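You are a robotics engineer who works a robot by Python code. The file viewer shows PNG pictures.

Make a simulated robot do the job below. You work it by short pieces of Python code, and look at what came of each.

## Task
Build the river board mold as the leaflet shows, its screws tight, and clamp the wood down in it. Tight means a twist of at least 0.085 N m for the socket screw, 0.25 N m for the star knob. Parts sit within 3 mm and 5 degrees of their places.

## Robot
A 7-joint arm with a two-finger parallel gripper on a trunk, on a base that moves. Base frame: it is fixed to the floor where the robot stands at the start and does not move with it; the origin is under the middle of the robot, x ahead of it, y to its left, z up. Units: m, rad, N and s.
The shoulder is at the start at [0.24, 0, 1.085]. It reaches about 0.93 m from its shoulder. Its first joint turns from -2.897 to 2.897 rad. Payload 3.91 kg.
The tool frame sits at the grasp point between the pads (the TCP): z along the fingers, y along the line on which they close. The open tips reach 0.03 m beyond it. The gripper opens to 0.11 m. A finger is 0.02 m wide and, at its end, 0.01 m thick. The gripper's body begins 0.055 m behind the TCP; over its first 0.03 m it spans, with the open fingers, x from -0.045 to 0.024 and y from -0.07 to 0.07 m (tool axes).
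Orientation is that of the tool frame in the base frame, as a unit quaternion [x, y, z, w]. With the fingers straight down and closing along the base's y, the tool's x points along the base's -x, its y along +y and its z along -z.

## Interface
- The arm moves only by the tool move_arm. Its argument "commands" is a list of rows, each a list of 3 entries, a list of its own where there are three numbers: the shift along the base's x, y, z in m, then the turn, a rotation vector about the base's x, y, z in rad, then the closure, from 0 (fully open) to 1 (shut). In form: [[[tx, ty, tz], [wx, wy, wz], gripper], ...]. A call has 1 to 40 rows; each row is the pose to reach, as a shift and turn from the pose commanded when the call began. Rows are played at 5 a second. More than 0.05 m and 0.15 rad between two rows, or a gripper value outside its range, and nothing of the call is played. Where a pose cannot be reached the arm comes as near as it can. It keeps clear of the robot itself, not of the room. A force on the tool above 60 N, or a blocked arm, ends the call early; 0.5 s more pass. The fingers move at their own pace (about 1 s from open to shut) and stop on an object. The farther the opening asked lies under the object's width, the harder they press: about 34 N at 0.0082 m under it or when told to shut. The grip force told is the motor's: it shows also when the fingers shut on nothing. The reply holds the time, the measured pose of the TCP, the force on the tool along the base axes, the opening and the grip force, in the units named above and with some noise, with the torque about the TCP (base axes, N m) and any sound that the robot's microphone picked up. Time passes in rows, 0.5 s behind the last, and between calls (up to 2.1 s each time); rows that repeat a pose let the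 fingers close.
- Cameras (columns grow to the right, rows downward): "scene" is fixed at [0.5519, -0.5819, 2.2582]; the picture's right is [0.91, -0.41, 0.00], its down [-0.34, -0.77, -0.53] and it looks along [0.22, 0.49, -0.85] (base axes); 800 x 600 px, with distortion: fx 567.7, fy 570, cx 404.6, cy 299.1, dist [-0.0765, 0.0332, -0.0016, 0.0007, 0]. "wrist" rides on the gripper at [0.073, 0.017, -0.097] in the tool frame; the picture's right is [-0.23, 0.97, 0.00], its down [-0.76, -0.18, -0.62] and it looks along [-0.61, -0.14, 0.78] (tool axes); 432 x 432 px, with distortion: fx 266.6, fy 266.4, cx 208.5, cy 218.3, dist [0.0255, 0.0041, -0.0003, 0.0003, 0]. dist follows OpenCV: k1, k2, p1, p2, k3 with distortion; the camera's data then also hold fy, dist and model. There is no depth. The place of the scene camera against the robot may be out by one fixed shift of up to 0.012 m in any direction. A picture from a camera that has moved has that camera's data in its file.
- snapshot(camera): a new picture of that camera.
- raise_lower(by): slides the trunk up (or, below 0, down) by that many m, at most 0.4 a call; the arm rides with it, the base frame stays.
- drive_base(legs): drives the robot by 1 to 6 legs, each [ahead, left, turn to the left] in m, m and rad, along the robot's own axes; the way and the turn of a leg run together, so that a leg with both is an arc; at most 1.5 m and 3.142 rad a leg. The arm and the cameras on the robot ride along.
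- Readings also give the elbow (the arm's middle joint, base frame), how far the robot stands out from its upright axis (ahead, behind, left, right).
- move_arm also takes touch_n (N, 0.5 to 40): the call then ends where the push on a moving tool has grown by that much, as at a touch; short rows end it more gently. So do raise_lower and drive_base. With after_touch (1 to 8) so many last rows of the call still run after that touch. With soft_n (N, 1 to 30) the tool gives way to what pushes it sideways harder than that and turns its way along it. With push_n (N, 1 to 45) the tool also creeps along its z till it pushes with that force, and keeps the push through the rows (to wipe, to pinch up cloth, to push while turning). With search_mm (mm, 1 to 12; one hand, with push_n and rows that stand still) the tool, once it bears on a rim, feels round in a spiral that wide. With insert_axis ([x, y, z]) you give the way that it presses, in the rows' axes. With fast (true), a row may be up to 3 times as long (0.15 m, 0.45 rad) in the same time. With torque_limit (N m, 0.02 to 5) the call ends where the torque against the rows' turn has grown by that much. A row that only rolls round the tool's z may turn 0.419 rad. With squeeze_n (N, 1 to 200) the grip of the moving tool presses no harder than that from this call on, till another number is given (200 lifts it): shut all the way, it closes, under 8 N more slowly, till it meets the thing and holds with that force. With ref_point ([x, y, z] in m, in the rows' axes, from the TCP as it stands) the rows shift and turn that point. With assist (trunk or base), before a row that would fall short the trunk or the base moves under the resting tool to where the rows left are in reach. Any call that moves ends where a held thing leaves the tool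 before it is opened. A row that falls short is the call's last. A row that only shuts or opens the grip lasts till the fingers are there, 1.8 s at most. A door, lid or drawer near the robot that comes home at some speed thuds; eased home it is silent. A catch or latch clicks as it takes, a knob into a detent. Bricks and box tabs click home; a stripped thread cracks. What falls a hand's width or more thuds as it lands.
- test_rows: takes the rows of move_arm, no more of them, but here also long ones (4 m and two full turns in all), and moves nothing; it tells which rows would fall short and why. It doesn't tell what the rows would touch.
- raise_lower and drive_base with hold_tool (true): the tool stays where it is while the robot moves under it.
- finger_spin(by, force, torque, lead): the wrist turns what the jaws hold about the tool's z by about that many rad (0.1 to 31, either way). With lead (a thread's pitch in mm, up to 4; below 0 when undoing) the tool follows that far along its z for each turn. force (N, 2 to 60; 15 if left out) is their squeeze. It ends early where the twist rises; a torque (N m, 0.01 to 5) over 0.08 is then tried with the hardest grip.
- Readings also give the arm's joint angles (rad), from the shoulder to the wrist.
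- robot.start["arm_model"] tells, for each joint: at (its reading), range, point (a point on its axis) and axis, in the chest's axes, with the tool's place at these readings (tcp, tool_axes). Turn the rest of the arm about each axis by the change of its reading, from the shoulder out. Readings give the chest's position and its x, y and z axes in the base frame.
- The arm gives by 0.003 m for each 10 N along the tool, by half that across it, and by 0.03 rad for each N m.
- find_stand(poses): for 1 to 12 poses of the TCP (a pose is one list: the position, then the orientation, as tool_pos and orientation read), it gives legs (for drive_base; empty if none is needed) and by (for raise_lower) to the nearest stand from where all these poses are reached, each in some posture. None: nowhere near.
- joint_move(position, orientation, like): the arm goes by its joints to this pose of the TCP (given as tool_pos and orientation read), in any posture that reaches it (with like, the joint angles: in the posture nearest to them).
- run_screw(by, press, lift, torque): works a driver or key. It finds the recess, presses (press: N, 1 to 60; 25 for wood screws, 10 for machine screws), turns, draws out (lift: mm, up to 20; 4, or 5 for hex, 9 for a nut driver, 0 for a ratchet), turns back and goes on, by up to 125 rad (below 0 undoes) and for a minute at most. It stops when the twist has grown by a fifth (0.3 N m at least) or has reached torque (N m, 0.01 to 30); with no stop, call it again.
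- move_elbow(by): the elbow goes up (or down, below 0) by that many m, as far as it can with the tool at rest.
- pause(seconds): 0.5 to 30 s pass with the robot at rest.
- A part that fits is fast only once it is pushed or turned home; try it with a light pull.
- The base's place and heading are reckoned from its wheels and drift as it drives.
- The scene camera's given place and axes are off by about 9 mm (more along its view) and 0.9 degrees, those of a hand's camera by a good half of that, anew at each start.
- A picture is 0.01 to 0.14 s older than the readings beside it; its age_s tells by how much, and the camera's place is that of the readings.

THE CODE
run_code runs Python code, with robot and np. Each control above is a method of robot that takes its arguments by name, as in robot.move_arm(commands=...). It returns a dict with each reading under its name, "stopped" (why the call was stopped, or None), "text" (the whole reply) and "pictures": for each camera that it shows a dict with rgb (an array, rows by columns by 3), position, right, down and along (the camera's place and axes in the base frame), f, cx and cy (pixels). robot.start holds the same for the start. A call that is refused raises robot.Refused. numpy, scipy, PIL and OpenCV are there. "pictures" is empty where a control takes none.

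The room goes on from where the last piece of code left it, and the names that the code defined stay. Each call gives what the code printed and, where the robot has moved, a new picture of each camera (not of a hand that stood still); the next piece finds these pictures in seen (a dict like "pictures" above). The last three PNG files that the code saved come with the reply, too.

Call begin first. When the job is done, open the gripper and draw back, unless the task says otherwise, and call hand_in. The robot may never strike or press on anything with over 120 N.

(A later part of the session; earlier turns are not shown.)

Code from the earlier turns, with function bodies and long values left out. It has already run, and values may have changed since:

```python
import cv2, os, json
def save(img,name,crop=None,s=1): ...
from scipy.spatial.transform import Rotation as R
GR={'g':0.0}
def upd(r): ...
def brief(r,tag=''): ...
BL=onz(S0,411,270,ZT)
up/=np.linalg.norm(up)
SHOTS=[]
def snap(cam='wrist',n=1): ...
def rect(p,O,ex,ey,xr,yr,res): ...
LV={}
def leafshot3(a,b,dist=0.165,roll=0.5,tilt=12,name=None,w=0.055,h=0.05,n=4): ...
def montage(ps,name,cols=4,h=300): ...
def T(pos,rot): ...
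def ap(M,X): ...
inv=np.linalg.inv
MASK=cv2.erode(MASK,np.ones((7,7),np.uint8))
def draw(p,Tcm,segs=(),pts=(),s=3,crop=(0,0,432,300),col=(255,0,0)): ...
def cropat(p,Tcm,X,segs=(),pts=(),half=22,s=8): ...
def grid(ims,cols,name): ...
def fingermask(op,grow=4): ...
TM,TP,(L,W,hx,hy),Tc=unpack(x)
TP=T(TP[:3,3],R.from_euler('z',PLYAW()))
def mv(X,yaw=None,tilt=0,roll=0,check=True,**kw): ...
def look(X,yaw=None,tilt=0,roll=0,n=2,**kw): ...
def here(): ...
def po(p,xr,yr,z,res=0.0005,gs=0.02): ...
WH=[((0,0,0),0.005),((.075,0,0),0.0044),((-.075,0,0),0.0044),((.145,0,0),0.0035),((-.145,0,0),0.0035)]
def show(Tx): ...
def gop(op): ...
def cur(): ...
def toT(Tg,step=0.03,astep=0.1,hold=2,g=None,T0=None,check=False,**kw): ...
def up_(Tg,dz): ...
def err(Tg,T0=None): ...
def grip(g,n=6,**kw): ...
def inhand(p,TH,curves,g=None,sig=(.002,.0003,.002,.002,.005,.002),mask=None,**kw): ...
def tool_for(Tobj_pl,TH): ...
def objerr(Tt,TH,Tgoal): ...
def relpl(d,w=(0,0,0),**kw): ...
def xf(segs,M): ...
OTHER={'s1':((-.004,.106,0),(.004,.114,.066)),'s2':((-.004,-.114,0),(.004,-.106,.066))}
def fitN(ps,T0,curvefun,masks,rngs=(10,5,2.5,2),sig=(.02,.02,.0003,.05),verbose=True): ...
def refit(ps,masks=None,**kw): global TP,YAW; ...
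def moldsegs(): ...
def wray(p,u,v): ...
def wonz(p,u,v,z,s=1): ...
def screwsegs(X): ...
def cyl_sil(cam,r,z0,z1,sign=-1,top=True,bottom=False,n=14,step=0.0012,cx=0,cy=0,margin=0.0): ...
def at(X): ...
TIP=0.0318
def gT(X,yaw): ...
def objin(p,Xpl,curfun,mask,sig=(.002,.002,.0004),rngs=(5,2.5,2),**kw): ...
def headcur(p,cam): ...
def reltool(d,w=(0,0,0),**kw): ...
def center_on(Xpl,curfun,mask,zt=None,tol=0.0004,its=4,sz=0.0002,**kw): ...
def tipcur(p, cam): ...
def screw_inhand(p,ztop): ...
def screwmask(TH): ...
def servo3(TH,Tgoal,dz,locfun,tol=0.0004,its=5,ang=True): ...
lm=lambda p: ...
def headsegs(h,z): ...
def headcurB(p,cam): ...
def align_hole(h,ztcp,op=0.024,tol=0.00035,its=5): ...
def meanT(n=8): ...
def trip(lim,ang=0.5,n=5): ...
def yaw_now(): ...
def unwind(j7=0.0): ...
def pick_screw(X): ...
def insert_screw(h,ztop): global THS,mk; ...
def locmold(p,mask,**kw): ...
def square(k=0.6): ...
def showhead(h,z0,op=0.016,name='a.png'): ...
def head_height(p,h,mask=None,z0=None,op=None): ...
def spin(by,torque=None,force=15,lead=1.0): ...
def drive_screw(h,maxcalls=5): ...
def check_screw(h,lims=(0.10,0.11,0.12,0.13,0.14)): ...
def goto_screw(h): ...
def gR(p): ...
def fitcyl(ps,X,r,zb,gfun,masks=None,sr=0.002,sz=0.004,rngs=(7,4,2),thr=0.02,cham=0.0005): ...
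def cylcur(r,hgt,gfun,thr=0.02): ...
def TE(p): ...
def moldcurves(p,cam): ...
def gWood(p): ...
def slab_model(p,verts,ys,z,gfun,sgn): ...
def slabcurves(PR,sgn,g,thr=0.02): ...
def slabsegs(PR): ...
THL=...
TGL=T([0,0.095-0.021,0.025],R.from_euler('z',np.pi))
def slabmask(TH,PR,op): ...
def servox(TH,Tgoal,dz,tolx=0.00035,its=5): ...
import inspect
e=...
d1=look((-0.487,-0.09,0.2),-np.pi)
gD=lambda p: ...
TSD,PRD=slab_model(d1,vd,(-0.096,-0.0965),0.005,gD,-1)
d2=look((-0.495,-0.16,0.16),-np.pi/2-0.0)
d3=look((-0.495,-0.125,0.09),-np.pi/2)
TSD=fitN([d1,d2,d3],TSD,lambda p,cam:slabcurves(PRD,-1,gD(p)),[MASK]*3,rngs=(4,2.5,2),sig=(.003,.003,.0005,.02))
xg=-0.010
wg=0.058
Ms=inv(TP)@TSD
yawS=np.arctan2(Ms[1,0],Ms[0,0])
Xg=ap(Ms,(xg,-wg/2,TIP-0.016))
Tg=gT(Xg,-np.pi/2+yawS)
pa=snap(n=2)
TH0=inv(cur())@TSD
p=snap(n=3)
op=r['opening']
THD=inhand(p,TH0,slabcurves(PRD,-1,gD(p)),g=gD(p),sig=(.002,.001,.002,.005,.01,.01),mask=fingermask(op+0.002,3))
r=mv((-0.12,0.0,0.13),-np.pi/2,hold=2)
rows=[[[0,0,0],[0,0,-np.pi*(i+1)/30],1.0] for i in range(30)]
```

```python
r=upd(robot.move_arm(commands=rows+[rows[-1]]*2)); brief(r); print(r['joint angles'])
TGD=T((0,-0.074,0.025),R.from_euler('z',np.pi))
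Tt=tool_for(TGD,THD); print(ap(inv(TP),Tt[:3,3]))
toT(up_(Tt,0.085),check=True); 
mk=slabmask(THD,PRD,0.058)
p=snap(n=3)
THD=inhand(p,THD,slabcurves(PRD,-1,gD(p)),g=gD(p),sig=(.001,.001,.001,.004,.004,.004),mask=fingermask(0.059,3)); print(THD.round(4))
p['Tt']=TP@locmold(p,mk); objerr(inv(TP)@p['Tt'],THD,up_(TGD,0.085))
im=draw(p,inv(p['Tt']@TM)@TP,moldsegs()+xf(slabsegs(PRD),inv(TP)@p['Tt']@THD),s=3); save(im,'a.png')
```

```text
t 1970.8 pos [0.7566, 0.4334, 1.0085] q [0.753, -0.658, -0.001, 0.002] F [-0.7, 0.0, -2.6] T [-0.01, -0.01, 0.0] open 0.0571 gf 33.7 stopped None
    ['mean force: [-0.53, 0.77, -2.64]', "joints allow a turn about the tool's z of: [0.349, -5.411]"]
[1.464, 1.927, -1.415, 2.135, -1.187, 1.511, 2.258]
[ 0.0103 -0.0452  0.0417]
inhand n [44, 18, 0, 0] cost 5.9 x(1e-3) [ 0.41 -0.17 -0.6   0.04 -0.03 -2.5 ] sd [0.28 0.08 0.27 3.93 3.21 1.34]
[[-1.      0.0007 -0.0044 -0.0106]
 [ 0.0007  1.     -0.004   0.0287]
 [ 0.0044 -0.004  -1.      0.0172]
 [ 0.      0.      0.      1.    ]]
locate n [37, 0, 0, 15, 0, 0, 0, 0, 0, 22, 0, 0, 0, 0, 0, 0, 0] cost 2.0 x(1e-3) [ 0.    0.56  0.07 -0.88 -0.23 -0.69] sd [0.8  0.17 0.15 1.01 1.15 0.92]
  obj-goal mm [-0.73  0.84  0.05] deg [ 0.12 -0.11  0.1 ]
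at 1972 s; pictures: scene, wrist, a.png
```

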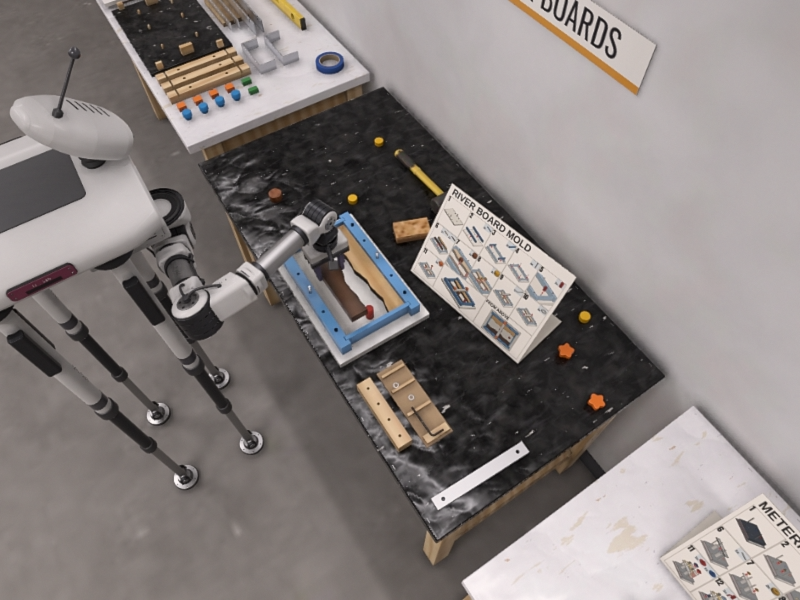

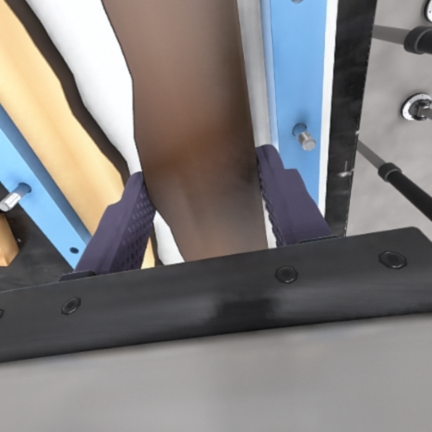

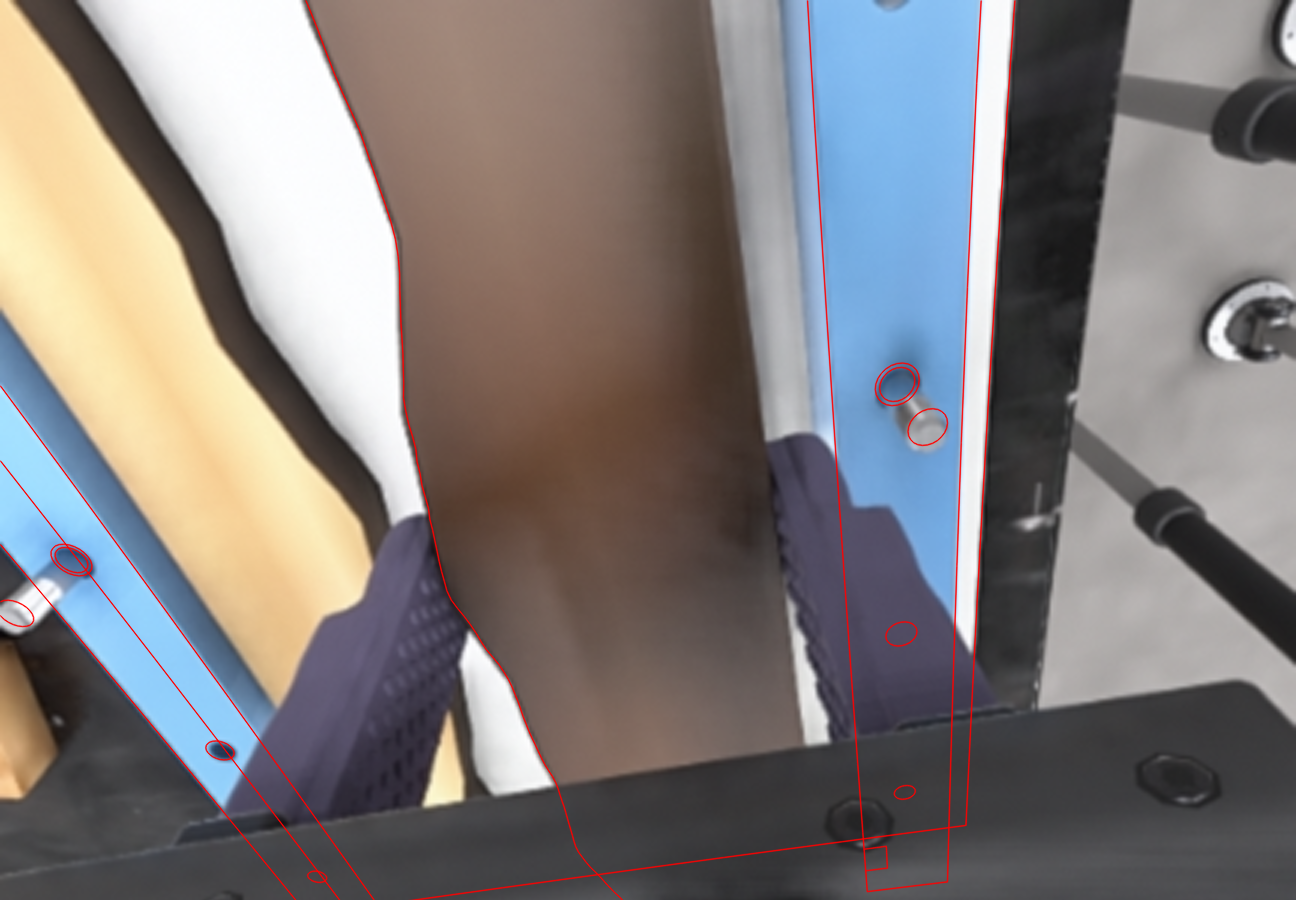

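```python
Tt=tool_for(TGD,THD)
toT(up_(Tt,0.046),step=0.015,hold=3)
mk=slabmask(THD,PRD,0.058)
p=snap(n=3); Tn=locmold(p,mk); objerr(Tn,THD,up_(TGD,0.046)); objerr(inv(TP)@TE(p),THD,up_(TGD,0.046))
Tc=inv(TP@Tn@TM)@TP
print(WH)
grid([cropat(p,Tc,X,moldsegs(),half=24,s=8) for X in [(0,-0.11,0.05),(-0.072,-0.11,0.04),(-0.072,0.11,0.04),(0,0.11,0.04)]],4,'b.png')
save(draw(p,Tc,moldsegs()+xf(slabsegs(PRD),Tn@THD),s=3),'a.png')
sc=snap('scene',3); save(sc['rgb'],'c.png',crop=(260,190,440,370),s=5)
```

```text
locate n [5, 0, 0, 0, 0, 0, 21, 0, 0, 0, 0, 0, 0, 0] cost 0.7 x(1e-3) [ 0.    0.25  0.28 -0.14 -0.2  -0.57] sd [0.8  0.15 0.17 1.16 1.17 1.02]
  obj-goal mm [ 0.18 -1.57 -1.29] deg [ 0.23 -0.17  0.1 ]
  obj-goal mm [ 0.17 -1.32 -1.01] deg [ 0.24 -0.18  0.07]
[((0, 0, 0), 0.005), ((0.075, 0, 0), 0.0044), ((-0.075, 0, 0), 0.0044), ((0.145, 0, 0), 0.0035), ((-0.145, 0, 0), 0.0035)]
at 1974 s; pictures: scene, wrist, b.png, a.png, c.png
```

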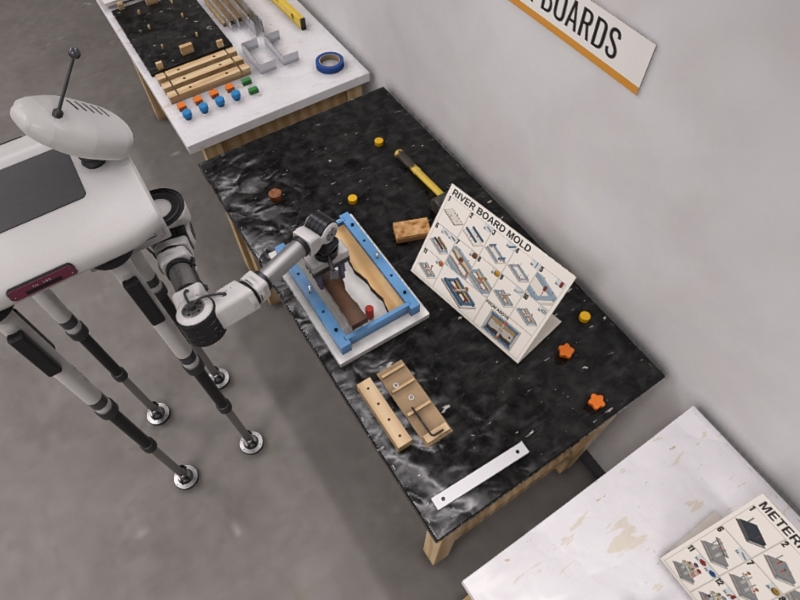

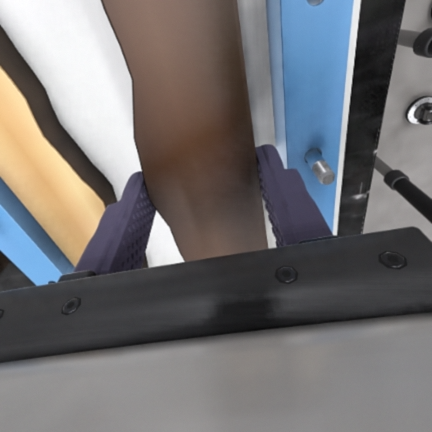

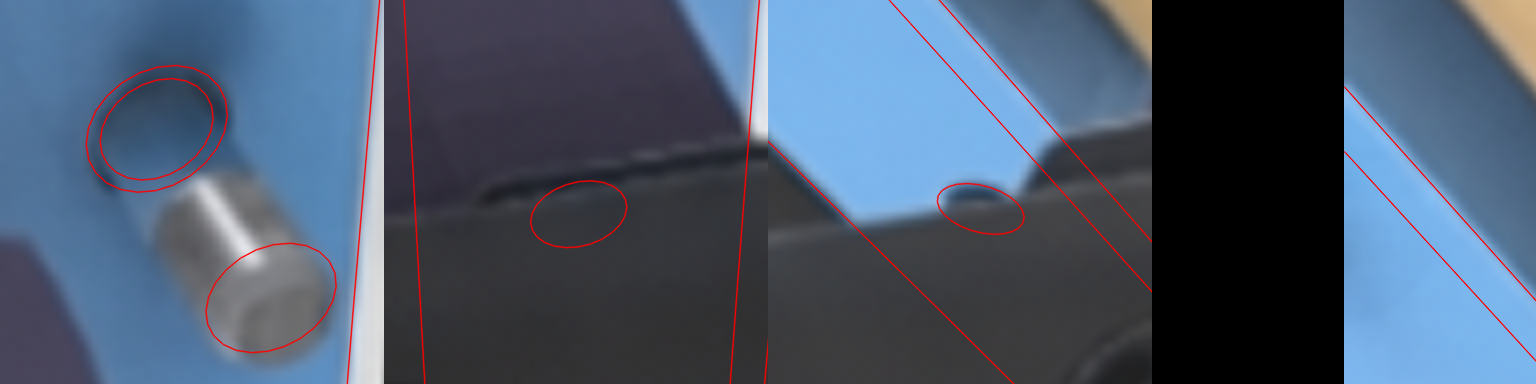

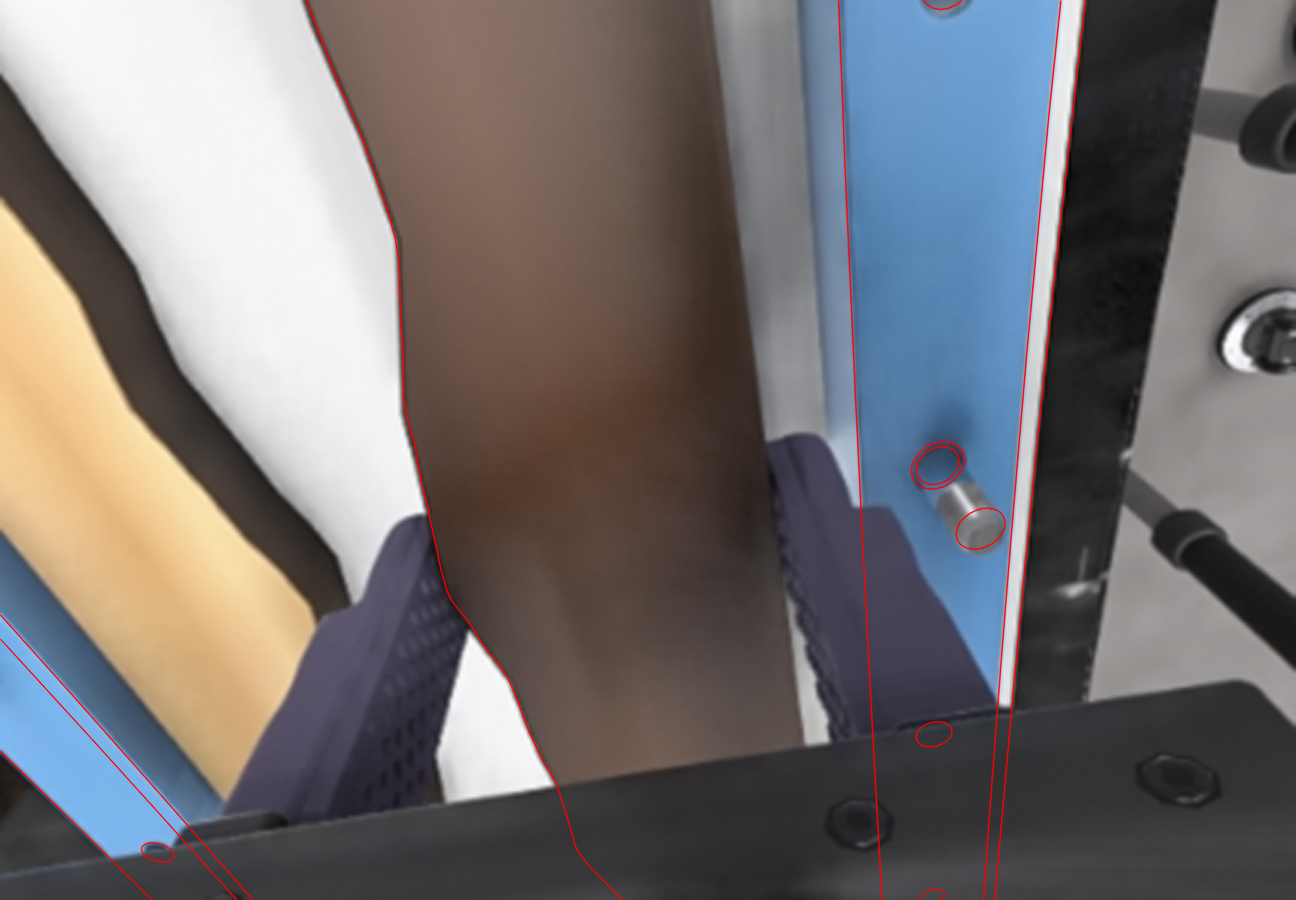

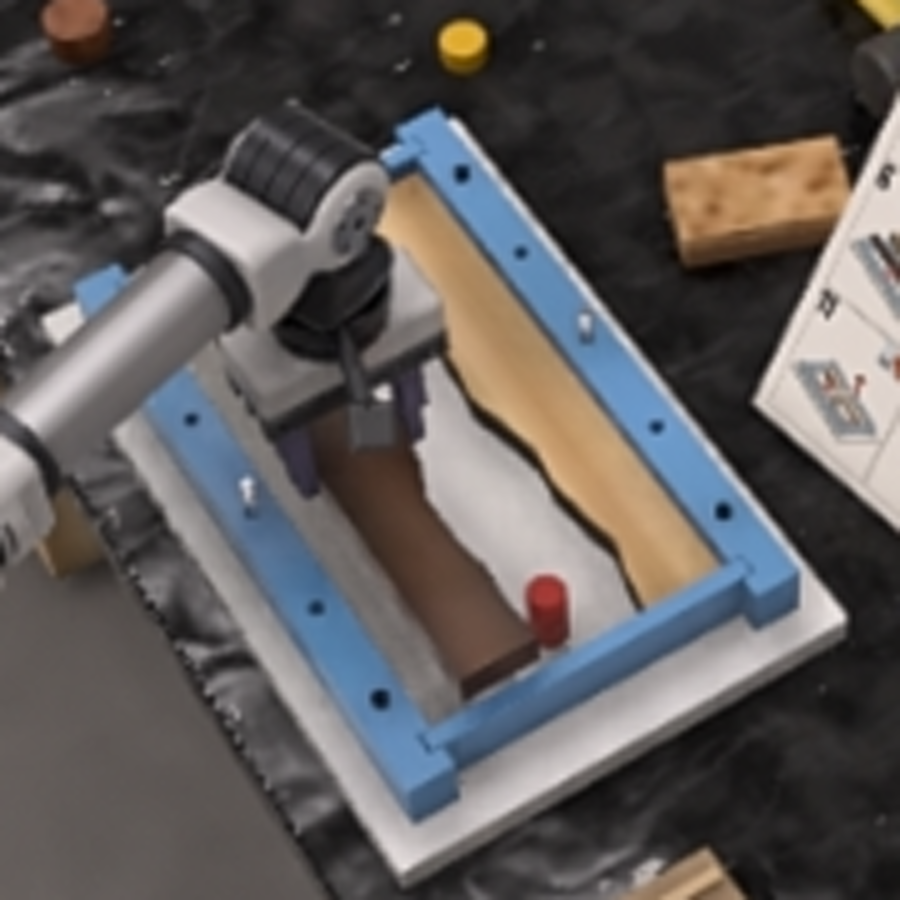

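```python
relpl((-0.0006,0.0015,0),hold=2)
p=snap(n=2); Tn=locmold(p,mk,verbose=False); d,w=objerr(Tn,THD,up_(TGD,0.046))
r=relpl((0,0,-0.016),n=8,hold=1,touch_n=4); brief(r)
p=snap(n=2); Tn=locmold(p,mk,verbose=False); d,w=objerr(Tn,THD,TGD)
Tc=inv(TP@Tn@TM)@TP
save(draw(p,Tc,moldsegs()+xf(slabsegs(PRD),Tn@THD),s=3),'a.png')
```

```text
obj-goal mm [-0.96  0.73 -1.16] deg [ 0.21 -0.07  0.07]
 t 1976.3 pos [0.7276, 0.2988, 0.9515] q [0.754, -0.657, 0.002, -0.004] F [-0.8, -0.2, -3.0] T [0.01, -0.01, 0.0] open 0.0571 gf 33.6 stopped None
    ["joints allow a turn about the tool's z of: [1.047, -4.887]"]
  obj-goal mm [-1.23 -0.04 29.46] deg [ 0.26 -0.1   0.11]
at 1976 s; pictures: scene, wrist, a.png
```

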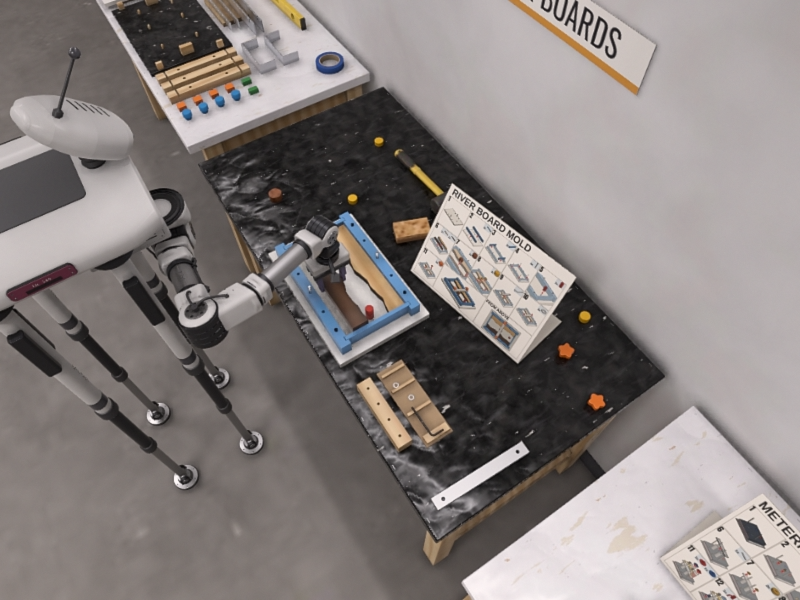

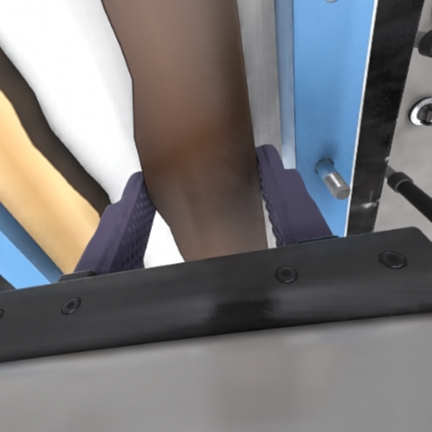

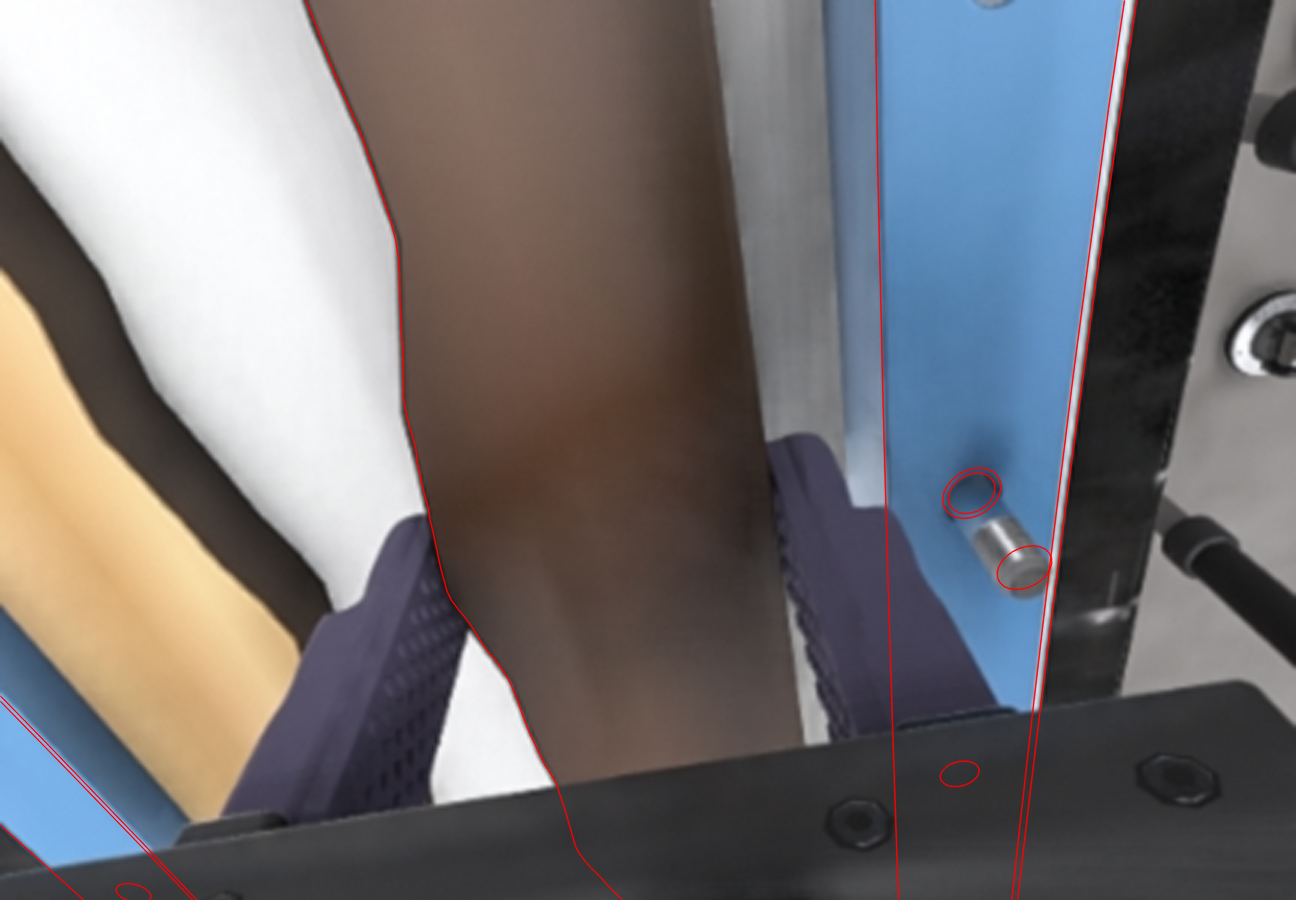

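```python
r=relpl((0.0003,0,-0.024),n=8,hold=1,touch_n=4); brief(r)
r=relpl((0,0,-0.009),n=9,hold=1,touch_n=4); brief(r)
print(meanT(2))
p=snap(n=2); Tn=locmold(p,mk,verbose=False); d,w=objerr(Tn,THD,TGD)
TH2=inhand(p,THD,slabcurves(PRD,-1,gD(p)),g=gD(p),sig=(.001,.001,.001,.004,.02,.004),mask=fingermask(0.059,3))
```

```text
t 1978.3 pos [0.7297, 0.2976, 0.9267] q [0.754, -0.657, 0.002, -0.004] F [0.2, -0.1, -3.4] T [-0.03, 0.0, -0.07] open 0.0571 gf 34.4 stopped None
    ["joints allow a turn about the tool's z of: [1.047, -4.887]"]
 t 1980.5 pos [0.7287, 0.2969, 0.9189] q [0.754, -0.657, 0.002, -0.003] F [0.2, 0.2, -0.4] T [-0.05, 0.02, 0.06] open 0.0571 gf 33.7 stopped None
    ["joints allow a turn about the tool's z of: [1.047, -4.887]"]
(array([-0.045,  0.06 ,  0.   ]), array([ 0.14,  0.41, -0.18]))
  obj-goal mm [ 0.58  0.39 -2.57] deg [ 0.18 -0.18  0.07]
inhand n [44, 18, 0, 0] cost 6.2 x(1e-3) [ 0.09 -0.06 -0.12 -0.34  0.86 -0.27] sd [0.29 0.1  0.33 3.94 5.26 1.57]
at 1982 s; pictures: scene, wrist
```

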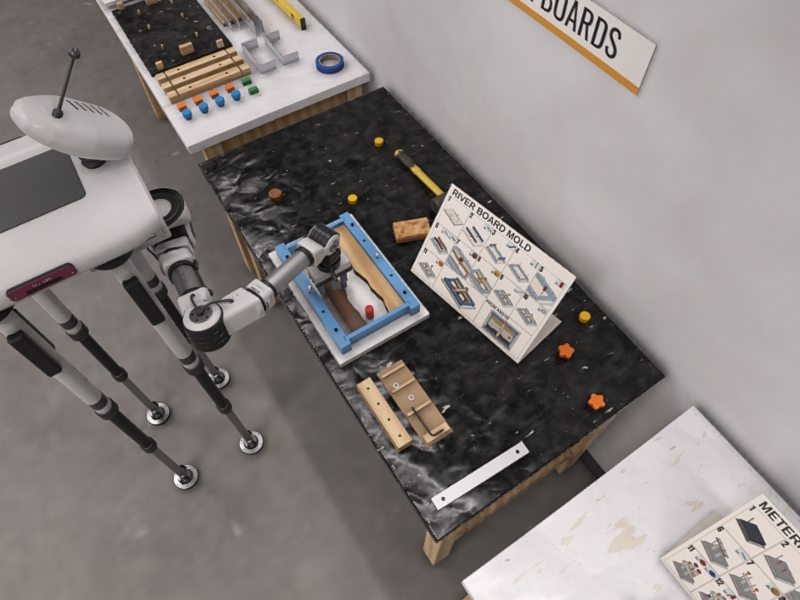

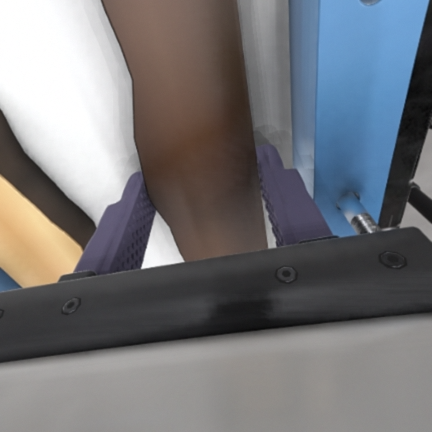

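```python
r=relpl((0,0,-0.0015),n=3,hold=2,touch_n=3); brief(r); print(meanT(2))
r=grip(gop(0.0655),n=6)
r=relpl((0,0,0.05),n=10,hold=1,touch_n=5); brief(r)
pA=look((0.0,0.03,0.2),-np.pi)
refit([pA],rngs=(4,2.5,2),sig=(.0005,.0005,.0003,.002))
save(po(pA,(-0.22,0.22),(-0.15,0.15),0.025,0.0004),'a.png')
```

```text
t 1982.5 pos [0.7286, 0.2968, 0.919] q [0.754, -0.657, 0.001, -0.004] F [-0.1, -0.6, -3.1] T [-0.08, -0.01, -0.01] open 0.0571 gf 33.4 stopped stopped in row 2: the force on the tool changed by as much as was asked; the commanded pose now lies on the row's line, as far along as the tool got
    ["joints allow a turn about the tool's z of: [1.047, -4.887]", "stopped in row 2: the force on the tool changed by as much as was asked; the commanded pose now lies on the row's line, as far along as the tool got"]
(array([-0.03 ,  0.015,  0.   ]), array([-0.14, -0.01, -2.22]))
 t 1985.3 pos [0.7288, 0.2968, 0.919] q [0.754, -0.657, 0.002, -0.004] F [-0.1, -0.7, 0.2] T [0.02, -0.02, 0.02] open 0.0652 gf 0.0 stopped None
    ['mean force: [0.02, -0.08, -0.28]', "joints allow a turn about the tool's z of: [1.047, -4.887]"]
 t 1987.7 pos [0.7296, 0.2979, 0.9684] q [0.754, -0.657, 0.002, -0.004] F [-0.6, -0.1, -0.9] T [0.01, 0.02, 0.04] open 0.0652 gf 0.1 stopped None
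    ["joints allow a turn about the tool's z of: [1.047, -4.887]"]
fitN n [200] cost 19.4 shift mm [-0.2  -0.12 -0.19] yaw 0.04 sd [0.35 0.35 0.25] 0.06
at 1992 s; pictures: scene, wrist, a.png
```

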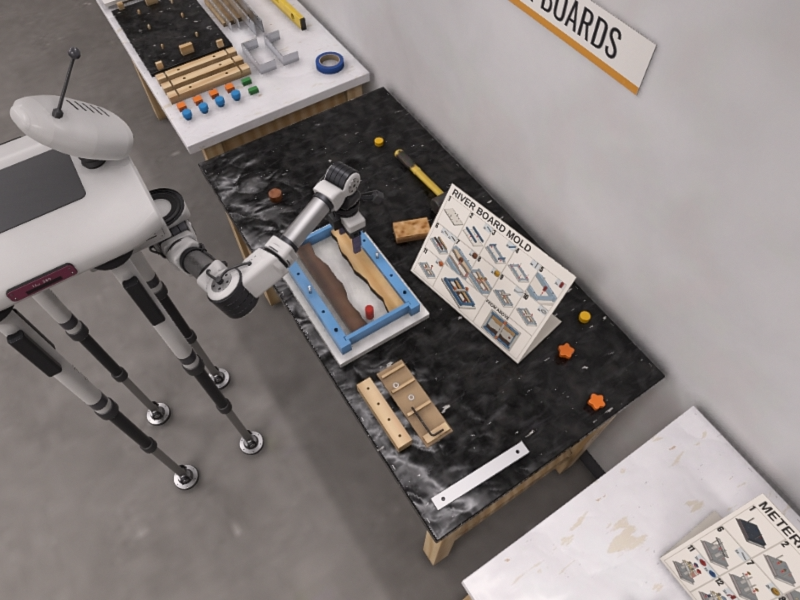

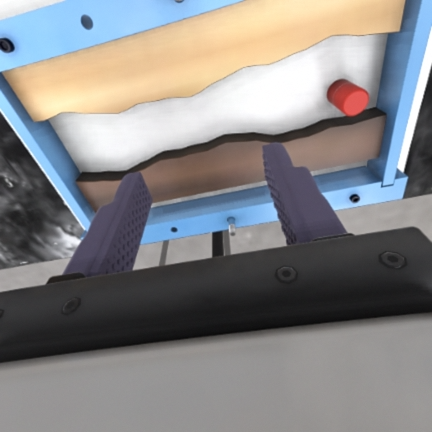

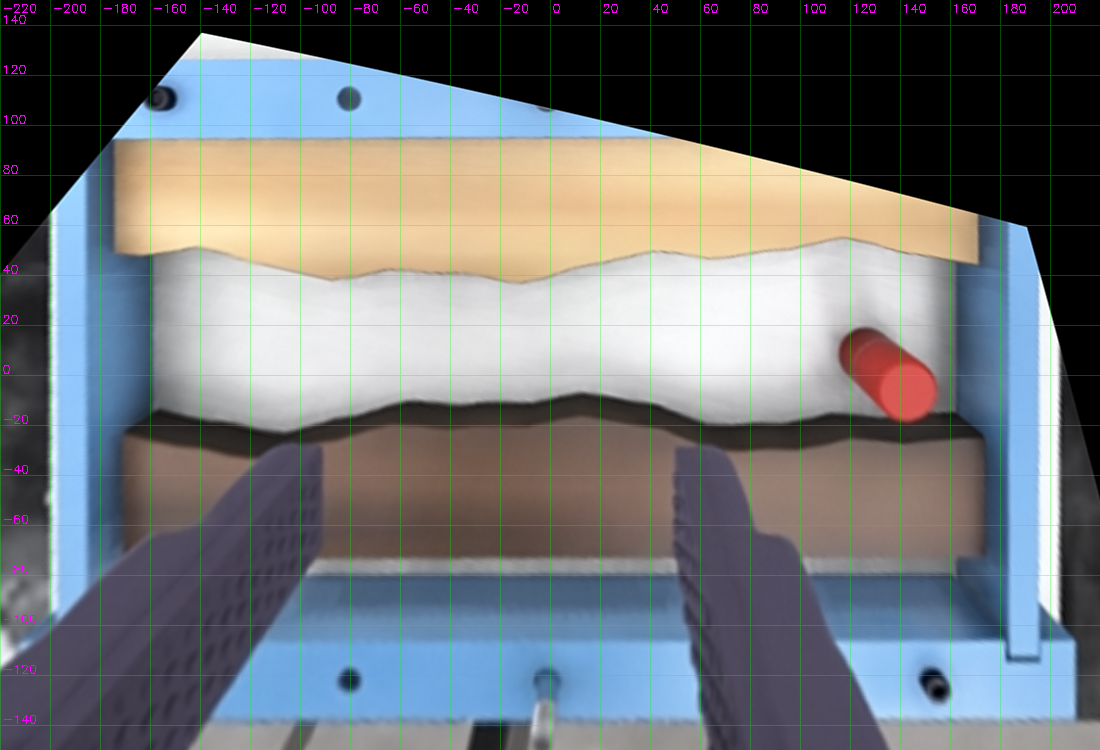

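```python
grip(1.0,n=6)
Tg=gT((-0.004,0.008,TIP+0.008),-np.pi)
toT(up_(Tg,0.035),hold=2); 
r=toT(Tg,step=0.01,touch_n=4); err(Tg); brief(r)
r=relpl((0,-0.040,0),n=14,hold=1,touch_n=7); brief(r); print(here())
p=snap(n=2); save(p['rgb'],'a.png',s=2)
```

```text
t 1994.0 pos [0.8019, 0.318, 1.0797] q [0.998, 0.068, -0.001, 0.0] F [-0.4, -0.8, 0.3] T [0.02, -0.02, -0.03] open 0.0 gf 18.6 stopped None
    ['mean force: [-0.05, -0.12, 0.1]', "joints allow a turn about the tool's z of: [0.873, -3.316]"]
err mm [-1.86  0.91  0.13] deg [-0.12 -0.06  0.36]
 t 1997.5 pos [0.7804, 0.3225, 0.918] q [0.997, 0.072, -0.001, 0.0] F [0.4, 0.1, -0.2] T [0.0, 0.02, 0.0] open 0.0 gf 19.5 stopped None
    ['mean force: [-0.21, 0.43, -0.13]', "joints allow a turn about the tool's z of: [2.618, -3.316]"]
 t 2000.7 pos [0.7411, 0.3154, 0.9183] q [0.997, 0.072, 0.0, 0.0] F [2.2, 0.8, -0.1] T [0.01, -0.06, 0.01] open 0.0 gf 19.0 stopped None
    ["joints allow a turn about the tool's z of: [2.618, -3.316]"]
[-0.0051 -0.0312  0.0391]
at 2001 s; pictures: scene, wrist, a.png
```

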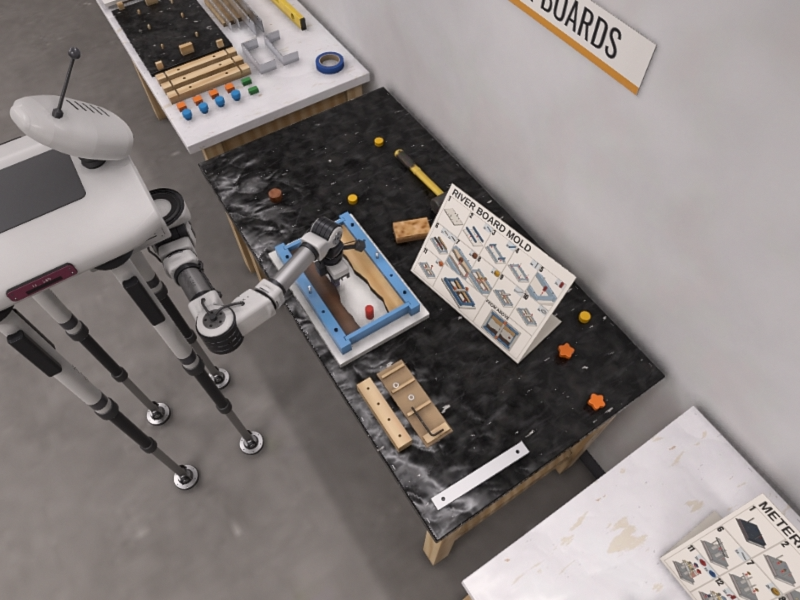

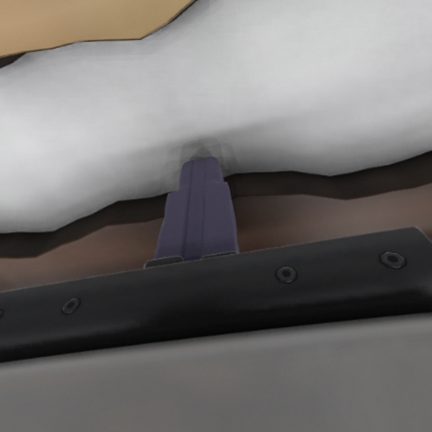

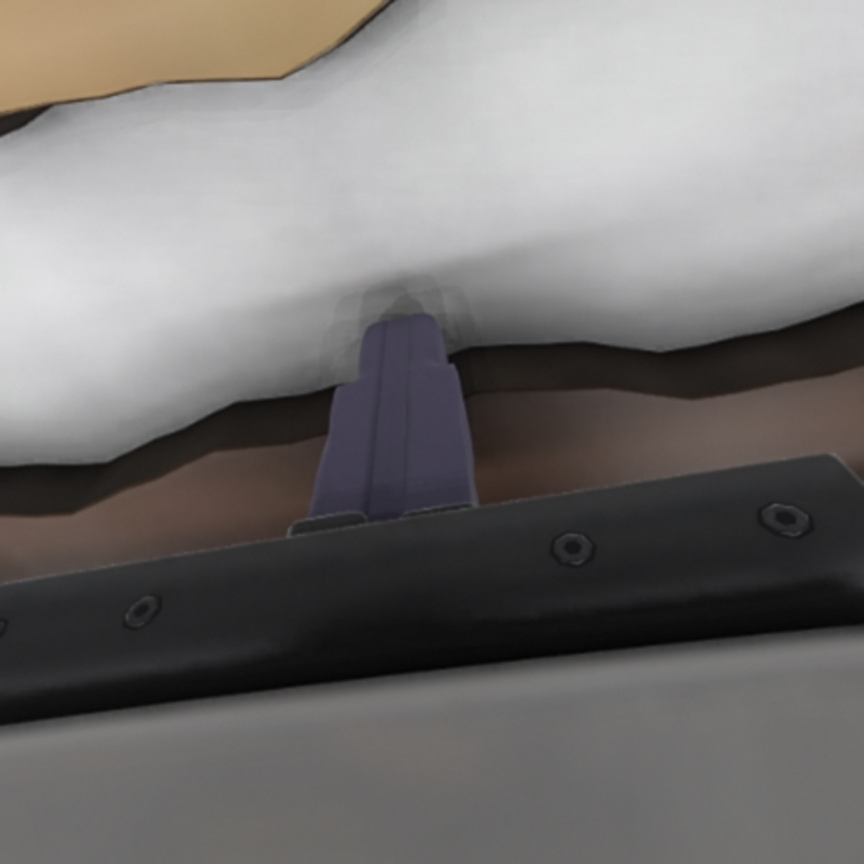

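```python
r=relpl((0,-0.007,0),n=7,hold=1,touch_n=6); brief(r); print(here())
relpl((0,0.012,0),n=2,hold=1)
relpl((0,0,0.05),n=3,hold=0)
GR['g']=0.0
pA=look((0.0,0.06,0.22),-np.pi)
pB=look((0.0,-0.05,0.2),0.0)
OTHER['sd']=((-.173,-.095,0),(.173,-.036,.025))
refit([pA,pB],rngs=(4,2.5,2),sig=(.001,.001,.0003,.002))
save(po(pA,(-0.22,0.22),(-0.15,0.15),0.025,0.0004),'a.png')
save(po(pB,(-0.22,0.22),(-0.15,0.15),0.025,0.0004),'b.png')
```

```text
t 2001.9 pos [0.7411, 0.3153, 0.9184] q [0.997, 0.071, 0.001, 0.0] F [1.0, -0.1, -0.8] T [-0.03, -0.04, 0.01] open 0.0 gf 19.1 stopped stopped in row 4: the force on the tool changed by as much as was asked; the commanded pose now lies on the row's line, as far along as the tool got
    ["joints allow a turn about the tool's z of: [2.618, -3.316]", "stopped in row 4: the force on the tool changed by as much as was asked; the commanded pose now lies on the row's line, as far along as the tool got"]
[-0.005  -0.0312  0.0392]
fitN n [334, 296] cost 53.6 shift mm [-0.25 -0.67 -0.12] yaw -0.1 sd [0.32 0.32 0.22] 0.04
at 2013 s; pictures: scene, wrist, a.png, b.png
```

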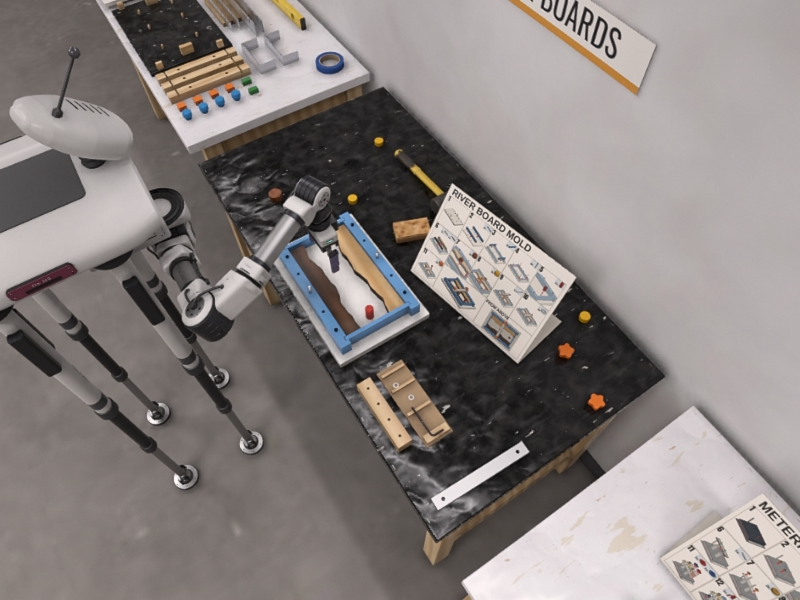

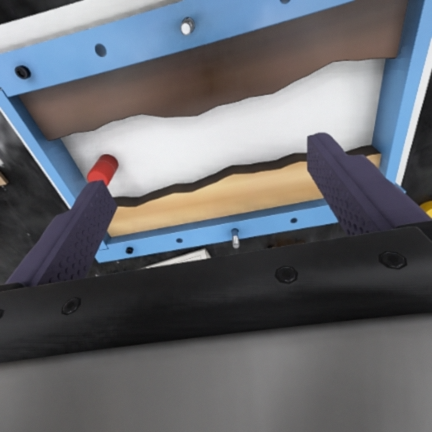

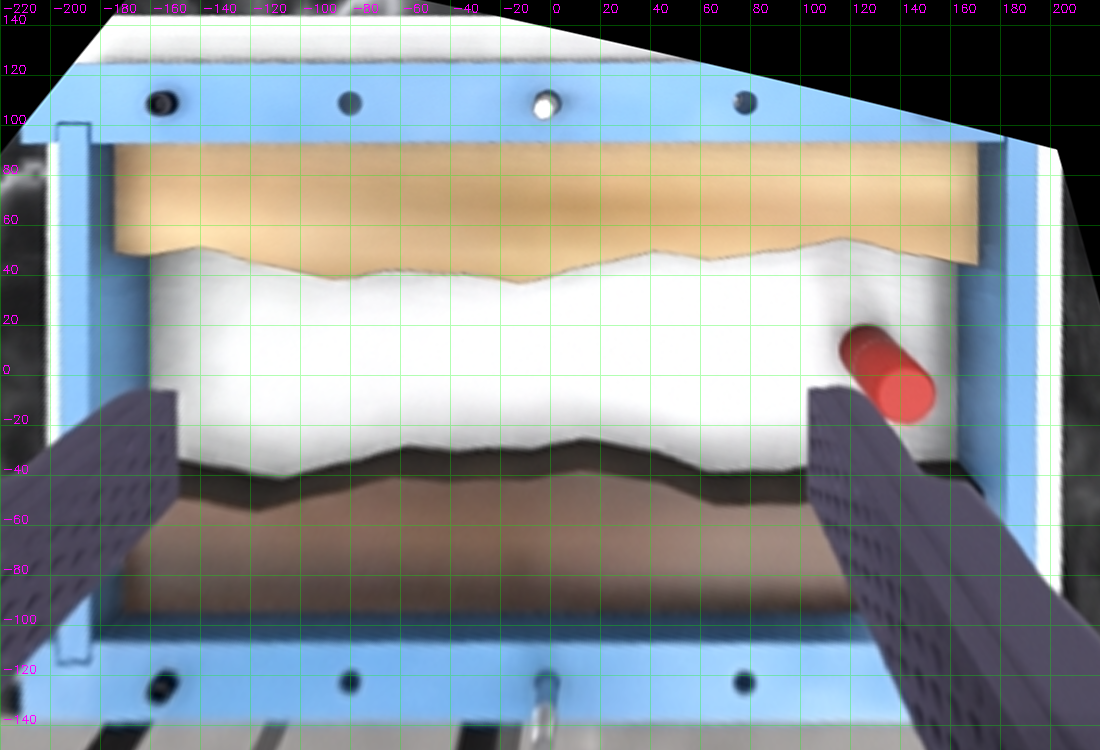

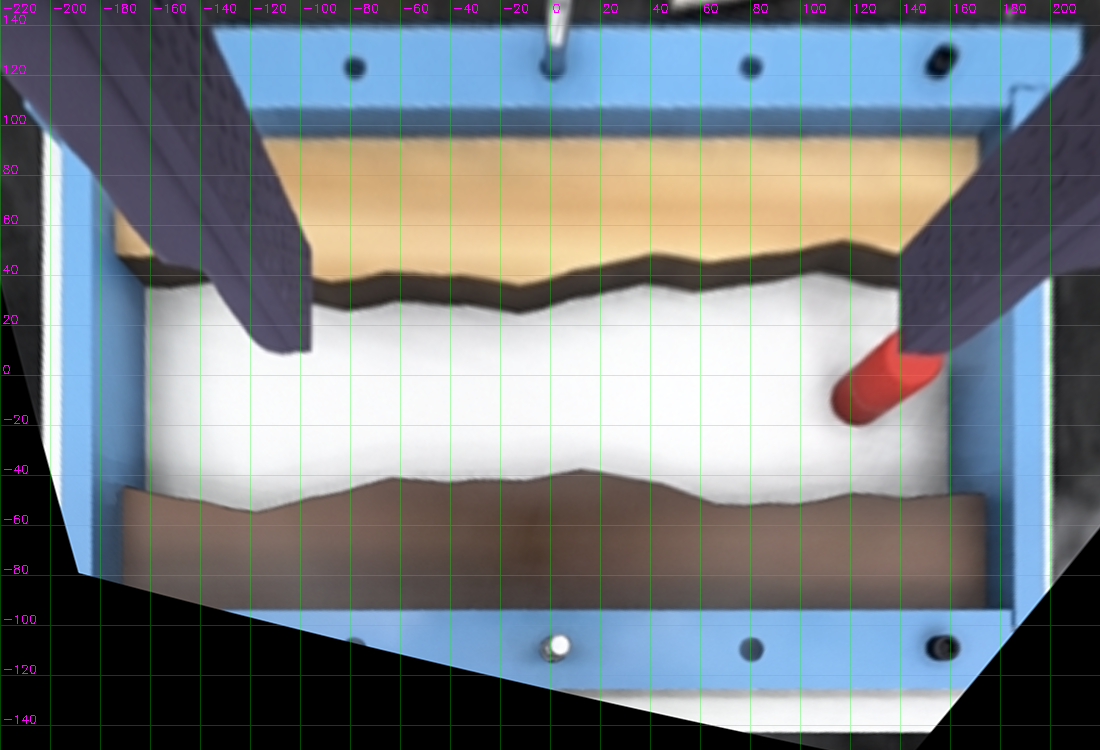

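```python
print(type(LV), len(LV) if hasattr(LV,'__len__') else None)
for n in ['L6','L7','L8','L9','L10']:
    v=globals()[n]; print(n,type(v), (v.keys() if isinstance(v,dict) else getattr(v,'shape',None) if not isinstance(v,(list,tuple)) else len(v)))
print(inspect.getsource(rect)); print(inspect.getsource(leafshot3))
print([f for f in os.listdir('.') if f.endswith('.png')])
montage(SHOTS[:24],'a.png',cols=6,h=300)
```

```text
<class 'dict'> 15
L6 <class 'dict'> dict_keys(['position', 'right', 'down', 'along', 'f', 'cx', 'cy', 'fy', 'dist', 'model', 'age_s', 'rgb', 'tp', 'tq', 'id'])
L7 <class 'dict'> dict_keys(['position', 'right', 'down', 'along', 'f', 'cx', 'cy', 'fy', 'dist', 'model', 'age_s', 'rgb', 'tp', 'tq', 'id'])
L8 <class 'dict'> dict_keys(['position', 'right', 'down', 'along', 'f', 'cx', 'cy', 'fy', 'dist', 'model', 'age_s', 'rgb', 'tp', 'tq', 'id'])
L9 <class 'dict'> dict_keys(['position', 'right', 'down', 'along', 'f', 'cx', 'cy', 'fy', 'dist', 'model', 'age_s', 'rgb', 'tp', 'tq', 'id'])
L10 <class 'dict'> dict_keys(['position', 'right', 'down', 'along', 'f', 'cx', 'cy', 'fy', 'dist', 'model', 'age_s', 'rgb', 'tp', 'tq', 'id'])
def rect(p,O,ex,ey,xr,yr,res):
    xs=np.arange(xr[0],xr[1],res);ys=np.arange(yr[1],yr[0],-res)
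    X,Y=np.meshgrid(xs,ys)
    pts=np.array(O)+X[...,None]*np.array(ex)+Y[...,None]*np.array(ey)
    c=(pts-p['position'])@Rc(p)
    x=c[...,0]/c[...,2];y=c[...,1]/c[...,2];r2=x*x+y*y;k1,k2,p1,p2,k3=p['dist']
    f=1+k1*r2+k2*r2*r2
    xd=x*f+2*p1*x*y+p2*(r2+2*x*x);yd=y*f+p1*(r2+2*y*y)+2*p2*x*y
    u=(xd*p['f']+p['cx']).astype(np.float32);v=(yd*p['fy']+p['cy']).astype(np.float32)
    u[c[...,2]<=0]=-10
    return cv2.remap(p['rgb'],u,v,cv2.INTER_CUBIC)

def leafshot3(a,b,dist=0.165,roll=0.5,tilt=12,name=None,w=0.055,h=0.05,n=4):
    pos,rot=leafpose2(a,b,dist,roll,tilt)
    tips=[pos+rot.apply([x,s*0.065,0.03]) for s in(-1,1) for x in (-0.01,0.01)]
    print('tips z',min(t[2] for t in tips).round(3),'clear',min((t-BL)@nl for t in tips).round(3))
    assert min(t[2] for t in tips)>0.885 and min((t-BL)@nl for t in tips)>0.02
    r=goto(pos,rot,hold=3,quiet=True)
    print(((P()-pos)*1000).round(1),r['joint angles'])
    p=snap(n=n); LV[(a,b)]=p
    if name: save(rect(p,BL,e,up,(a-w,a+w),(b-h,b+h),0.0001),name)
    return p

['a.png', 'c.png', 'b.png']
at 2013 s; pictures: none, as the robot has not moved
```

```python
for k_,p in LV.items(): print(k_,p['id'])
ims=[]
for k_,p in LV.items():
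    a,b=k_[:2]; im=rect(p,BL,e,up,(a-0.06,a+0.06),(b-0.05,b+0.05),0.0003).copy(); cv2.putText(im,str(p['id']),(5,25),0,0.8,(255,0,0),2); ims.append(im[:333,:400])
grid(ims,4,'a.png')
```

```text
(0.345, 0.235) 1
(0.215, 0.235) 2
(0.085, 0.235) 3
(0.085, 0.145) 4
(0.085, 0.06) 5
(0.16, 0.06) 6
(0.26, 0.15) 7
(0.37, 0.24) 8
(0.335, 0.065) 9
(0.375, 0.15) 10
(0.295, 0.15) 11
(0.21, 0.15) 12
(0.2, 0.118) 13
(0.115, 0.118) 14
(0.035, 0.118) 15
at 2013 s; pictures: a.png
```

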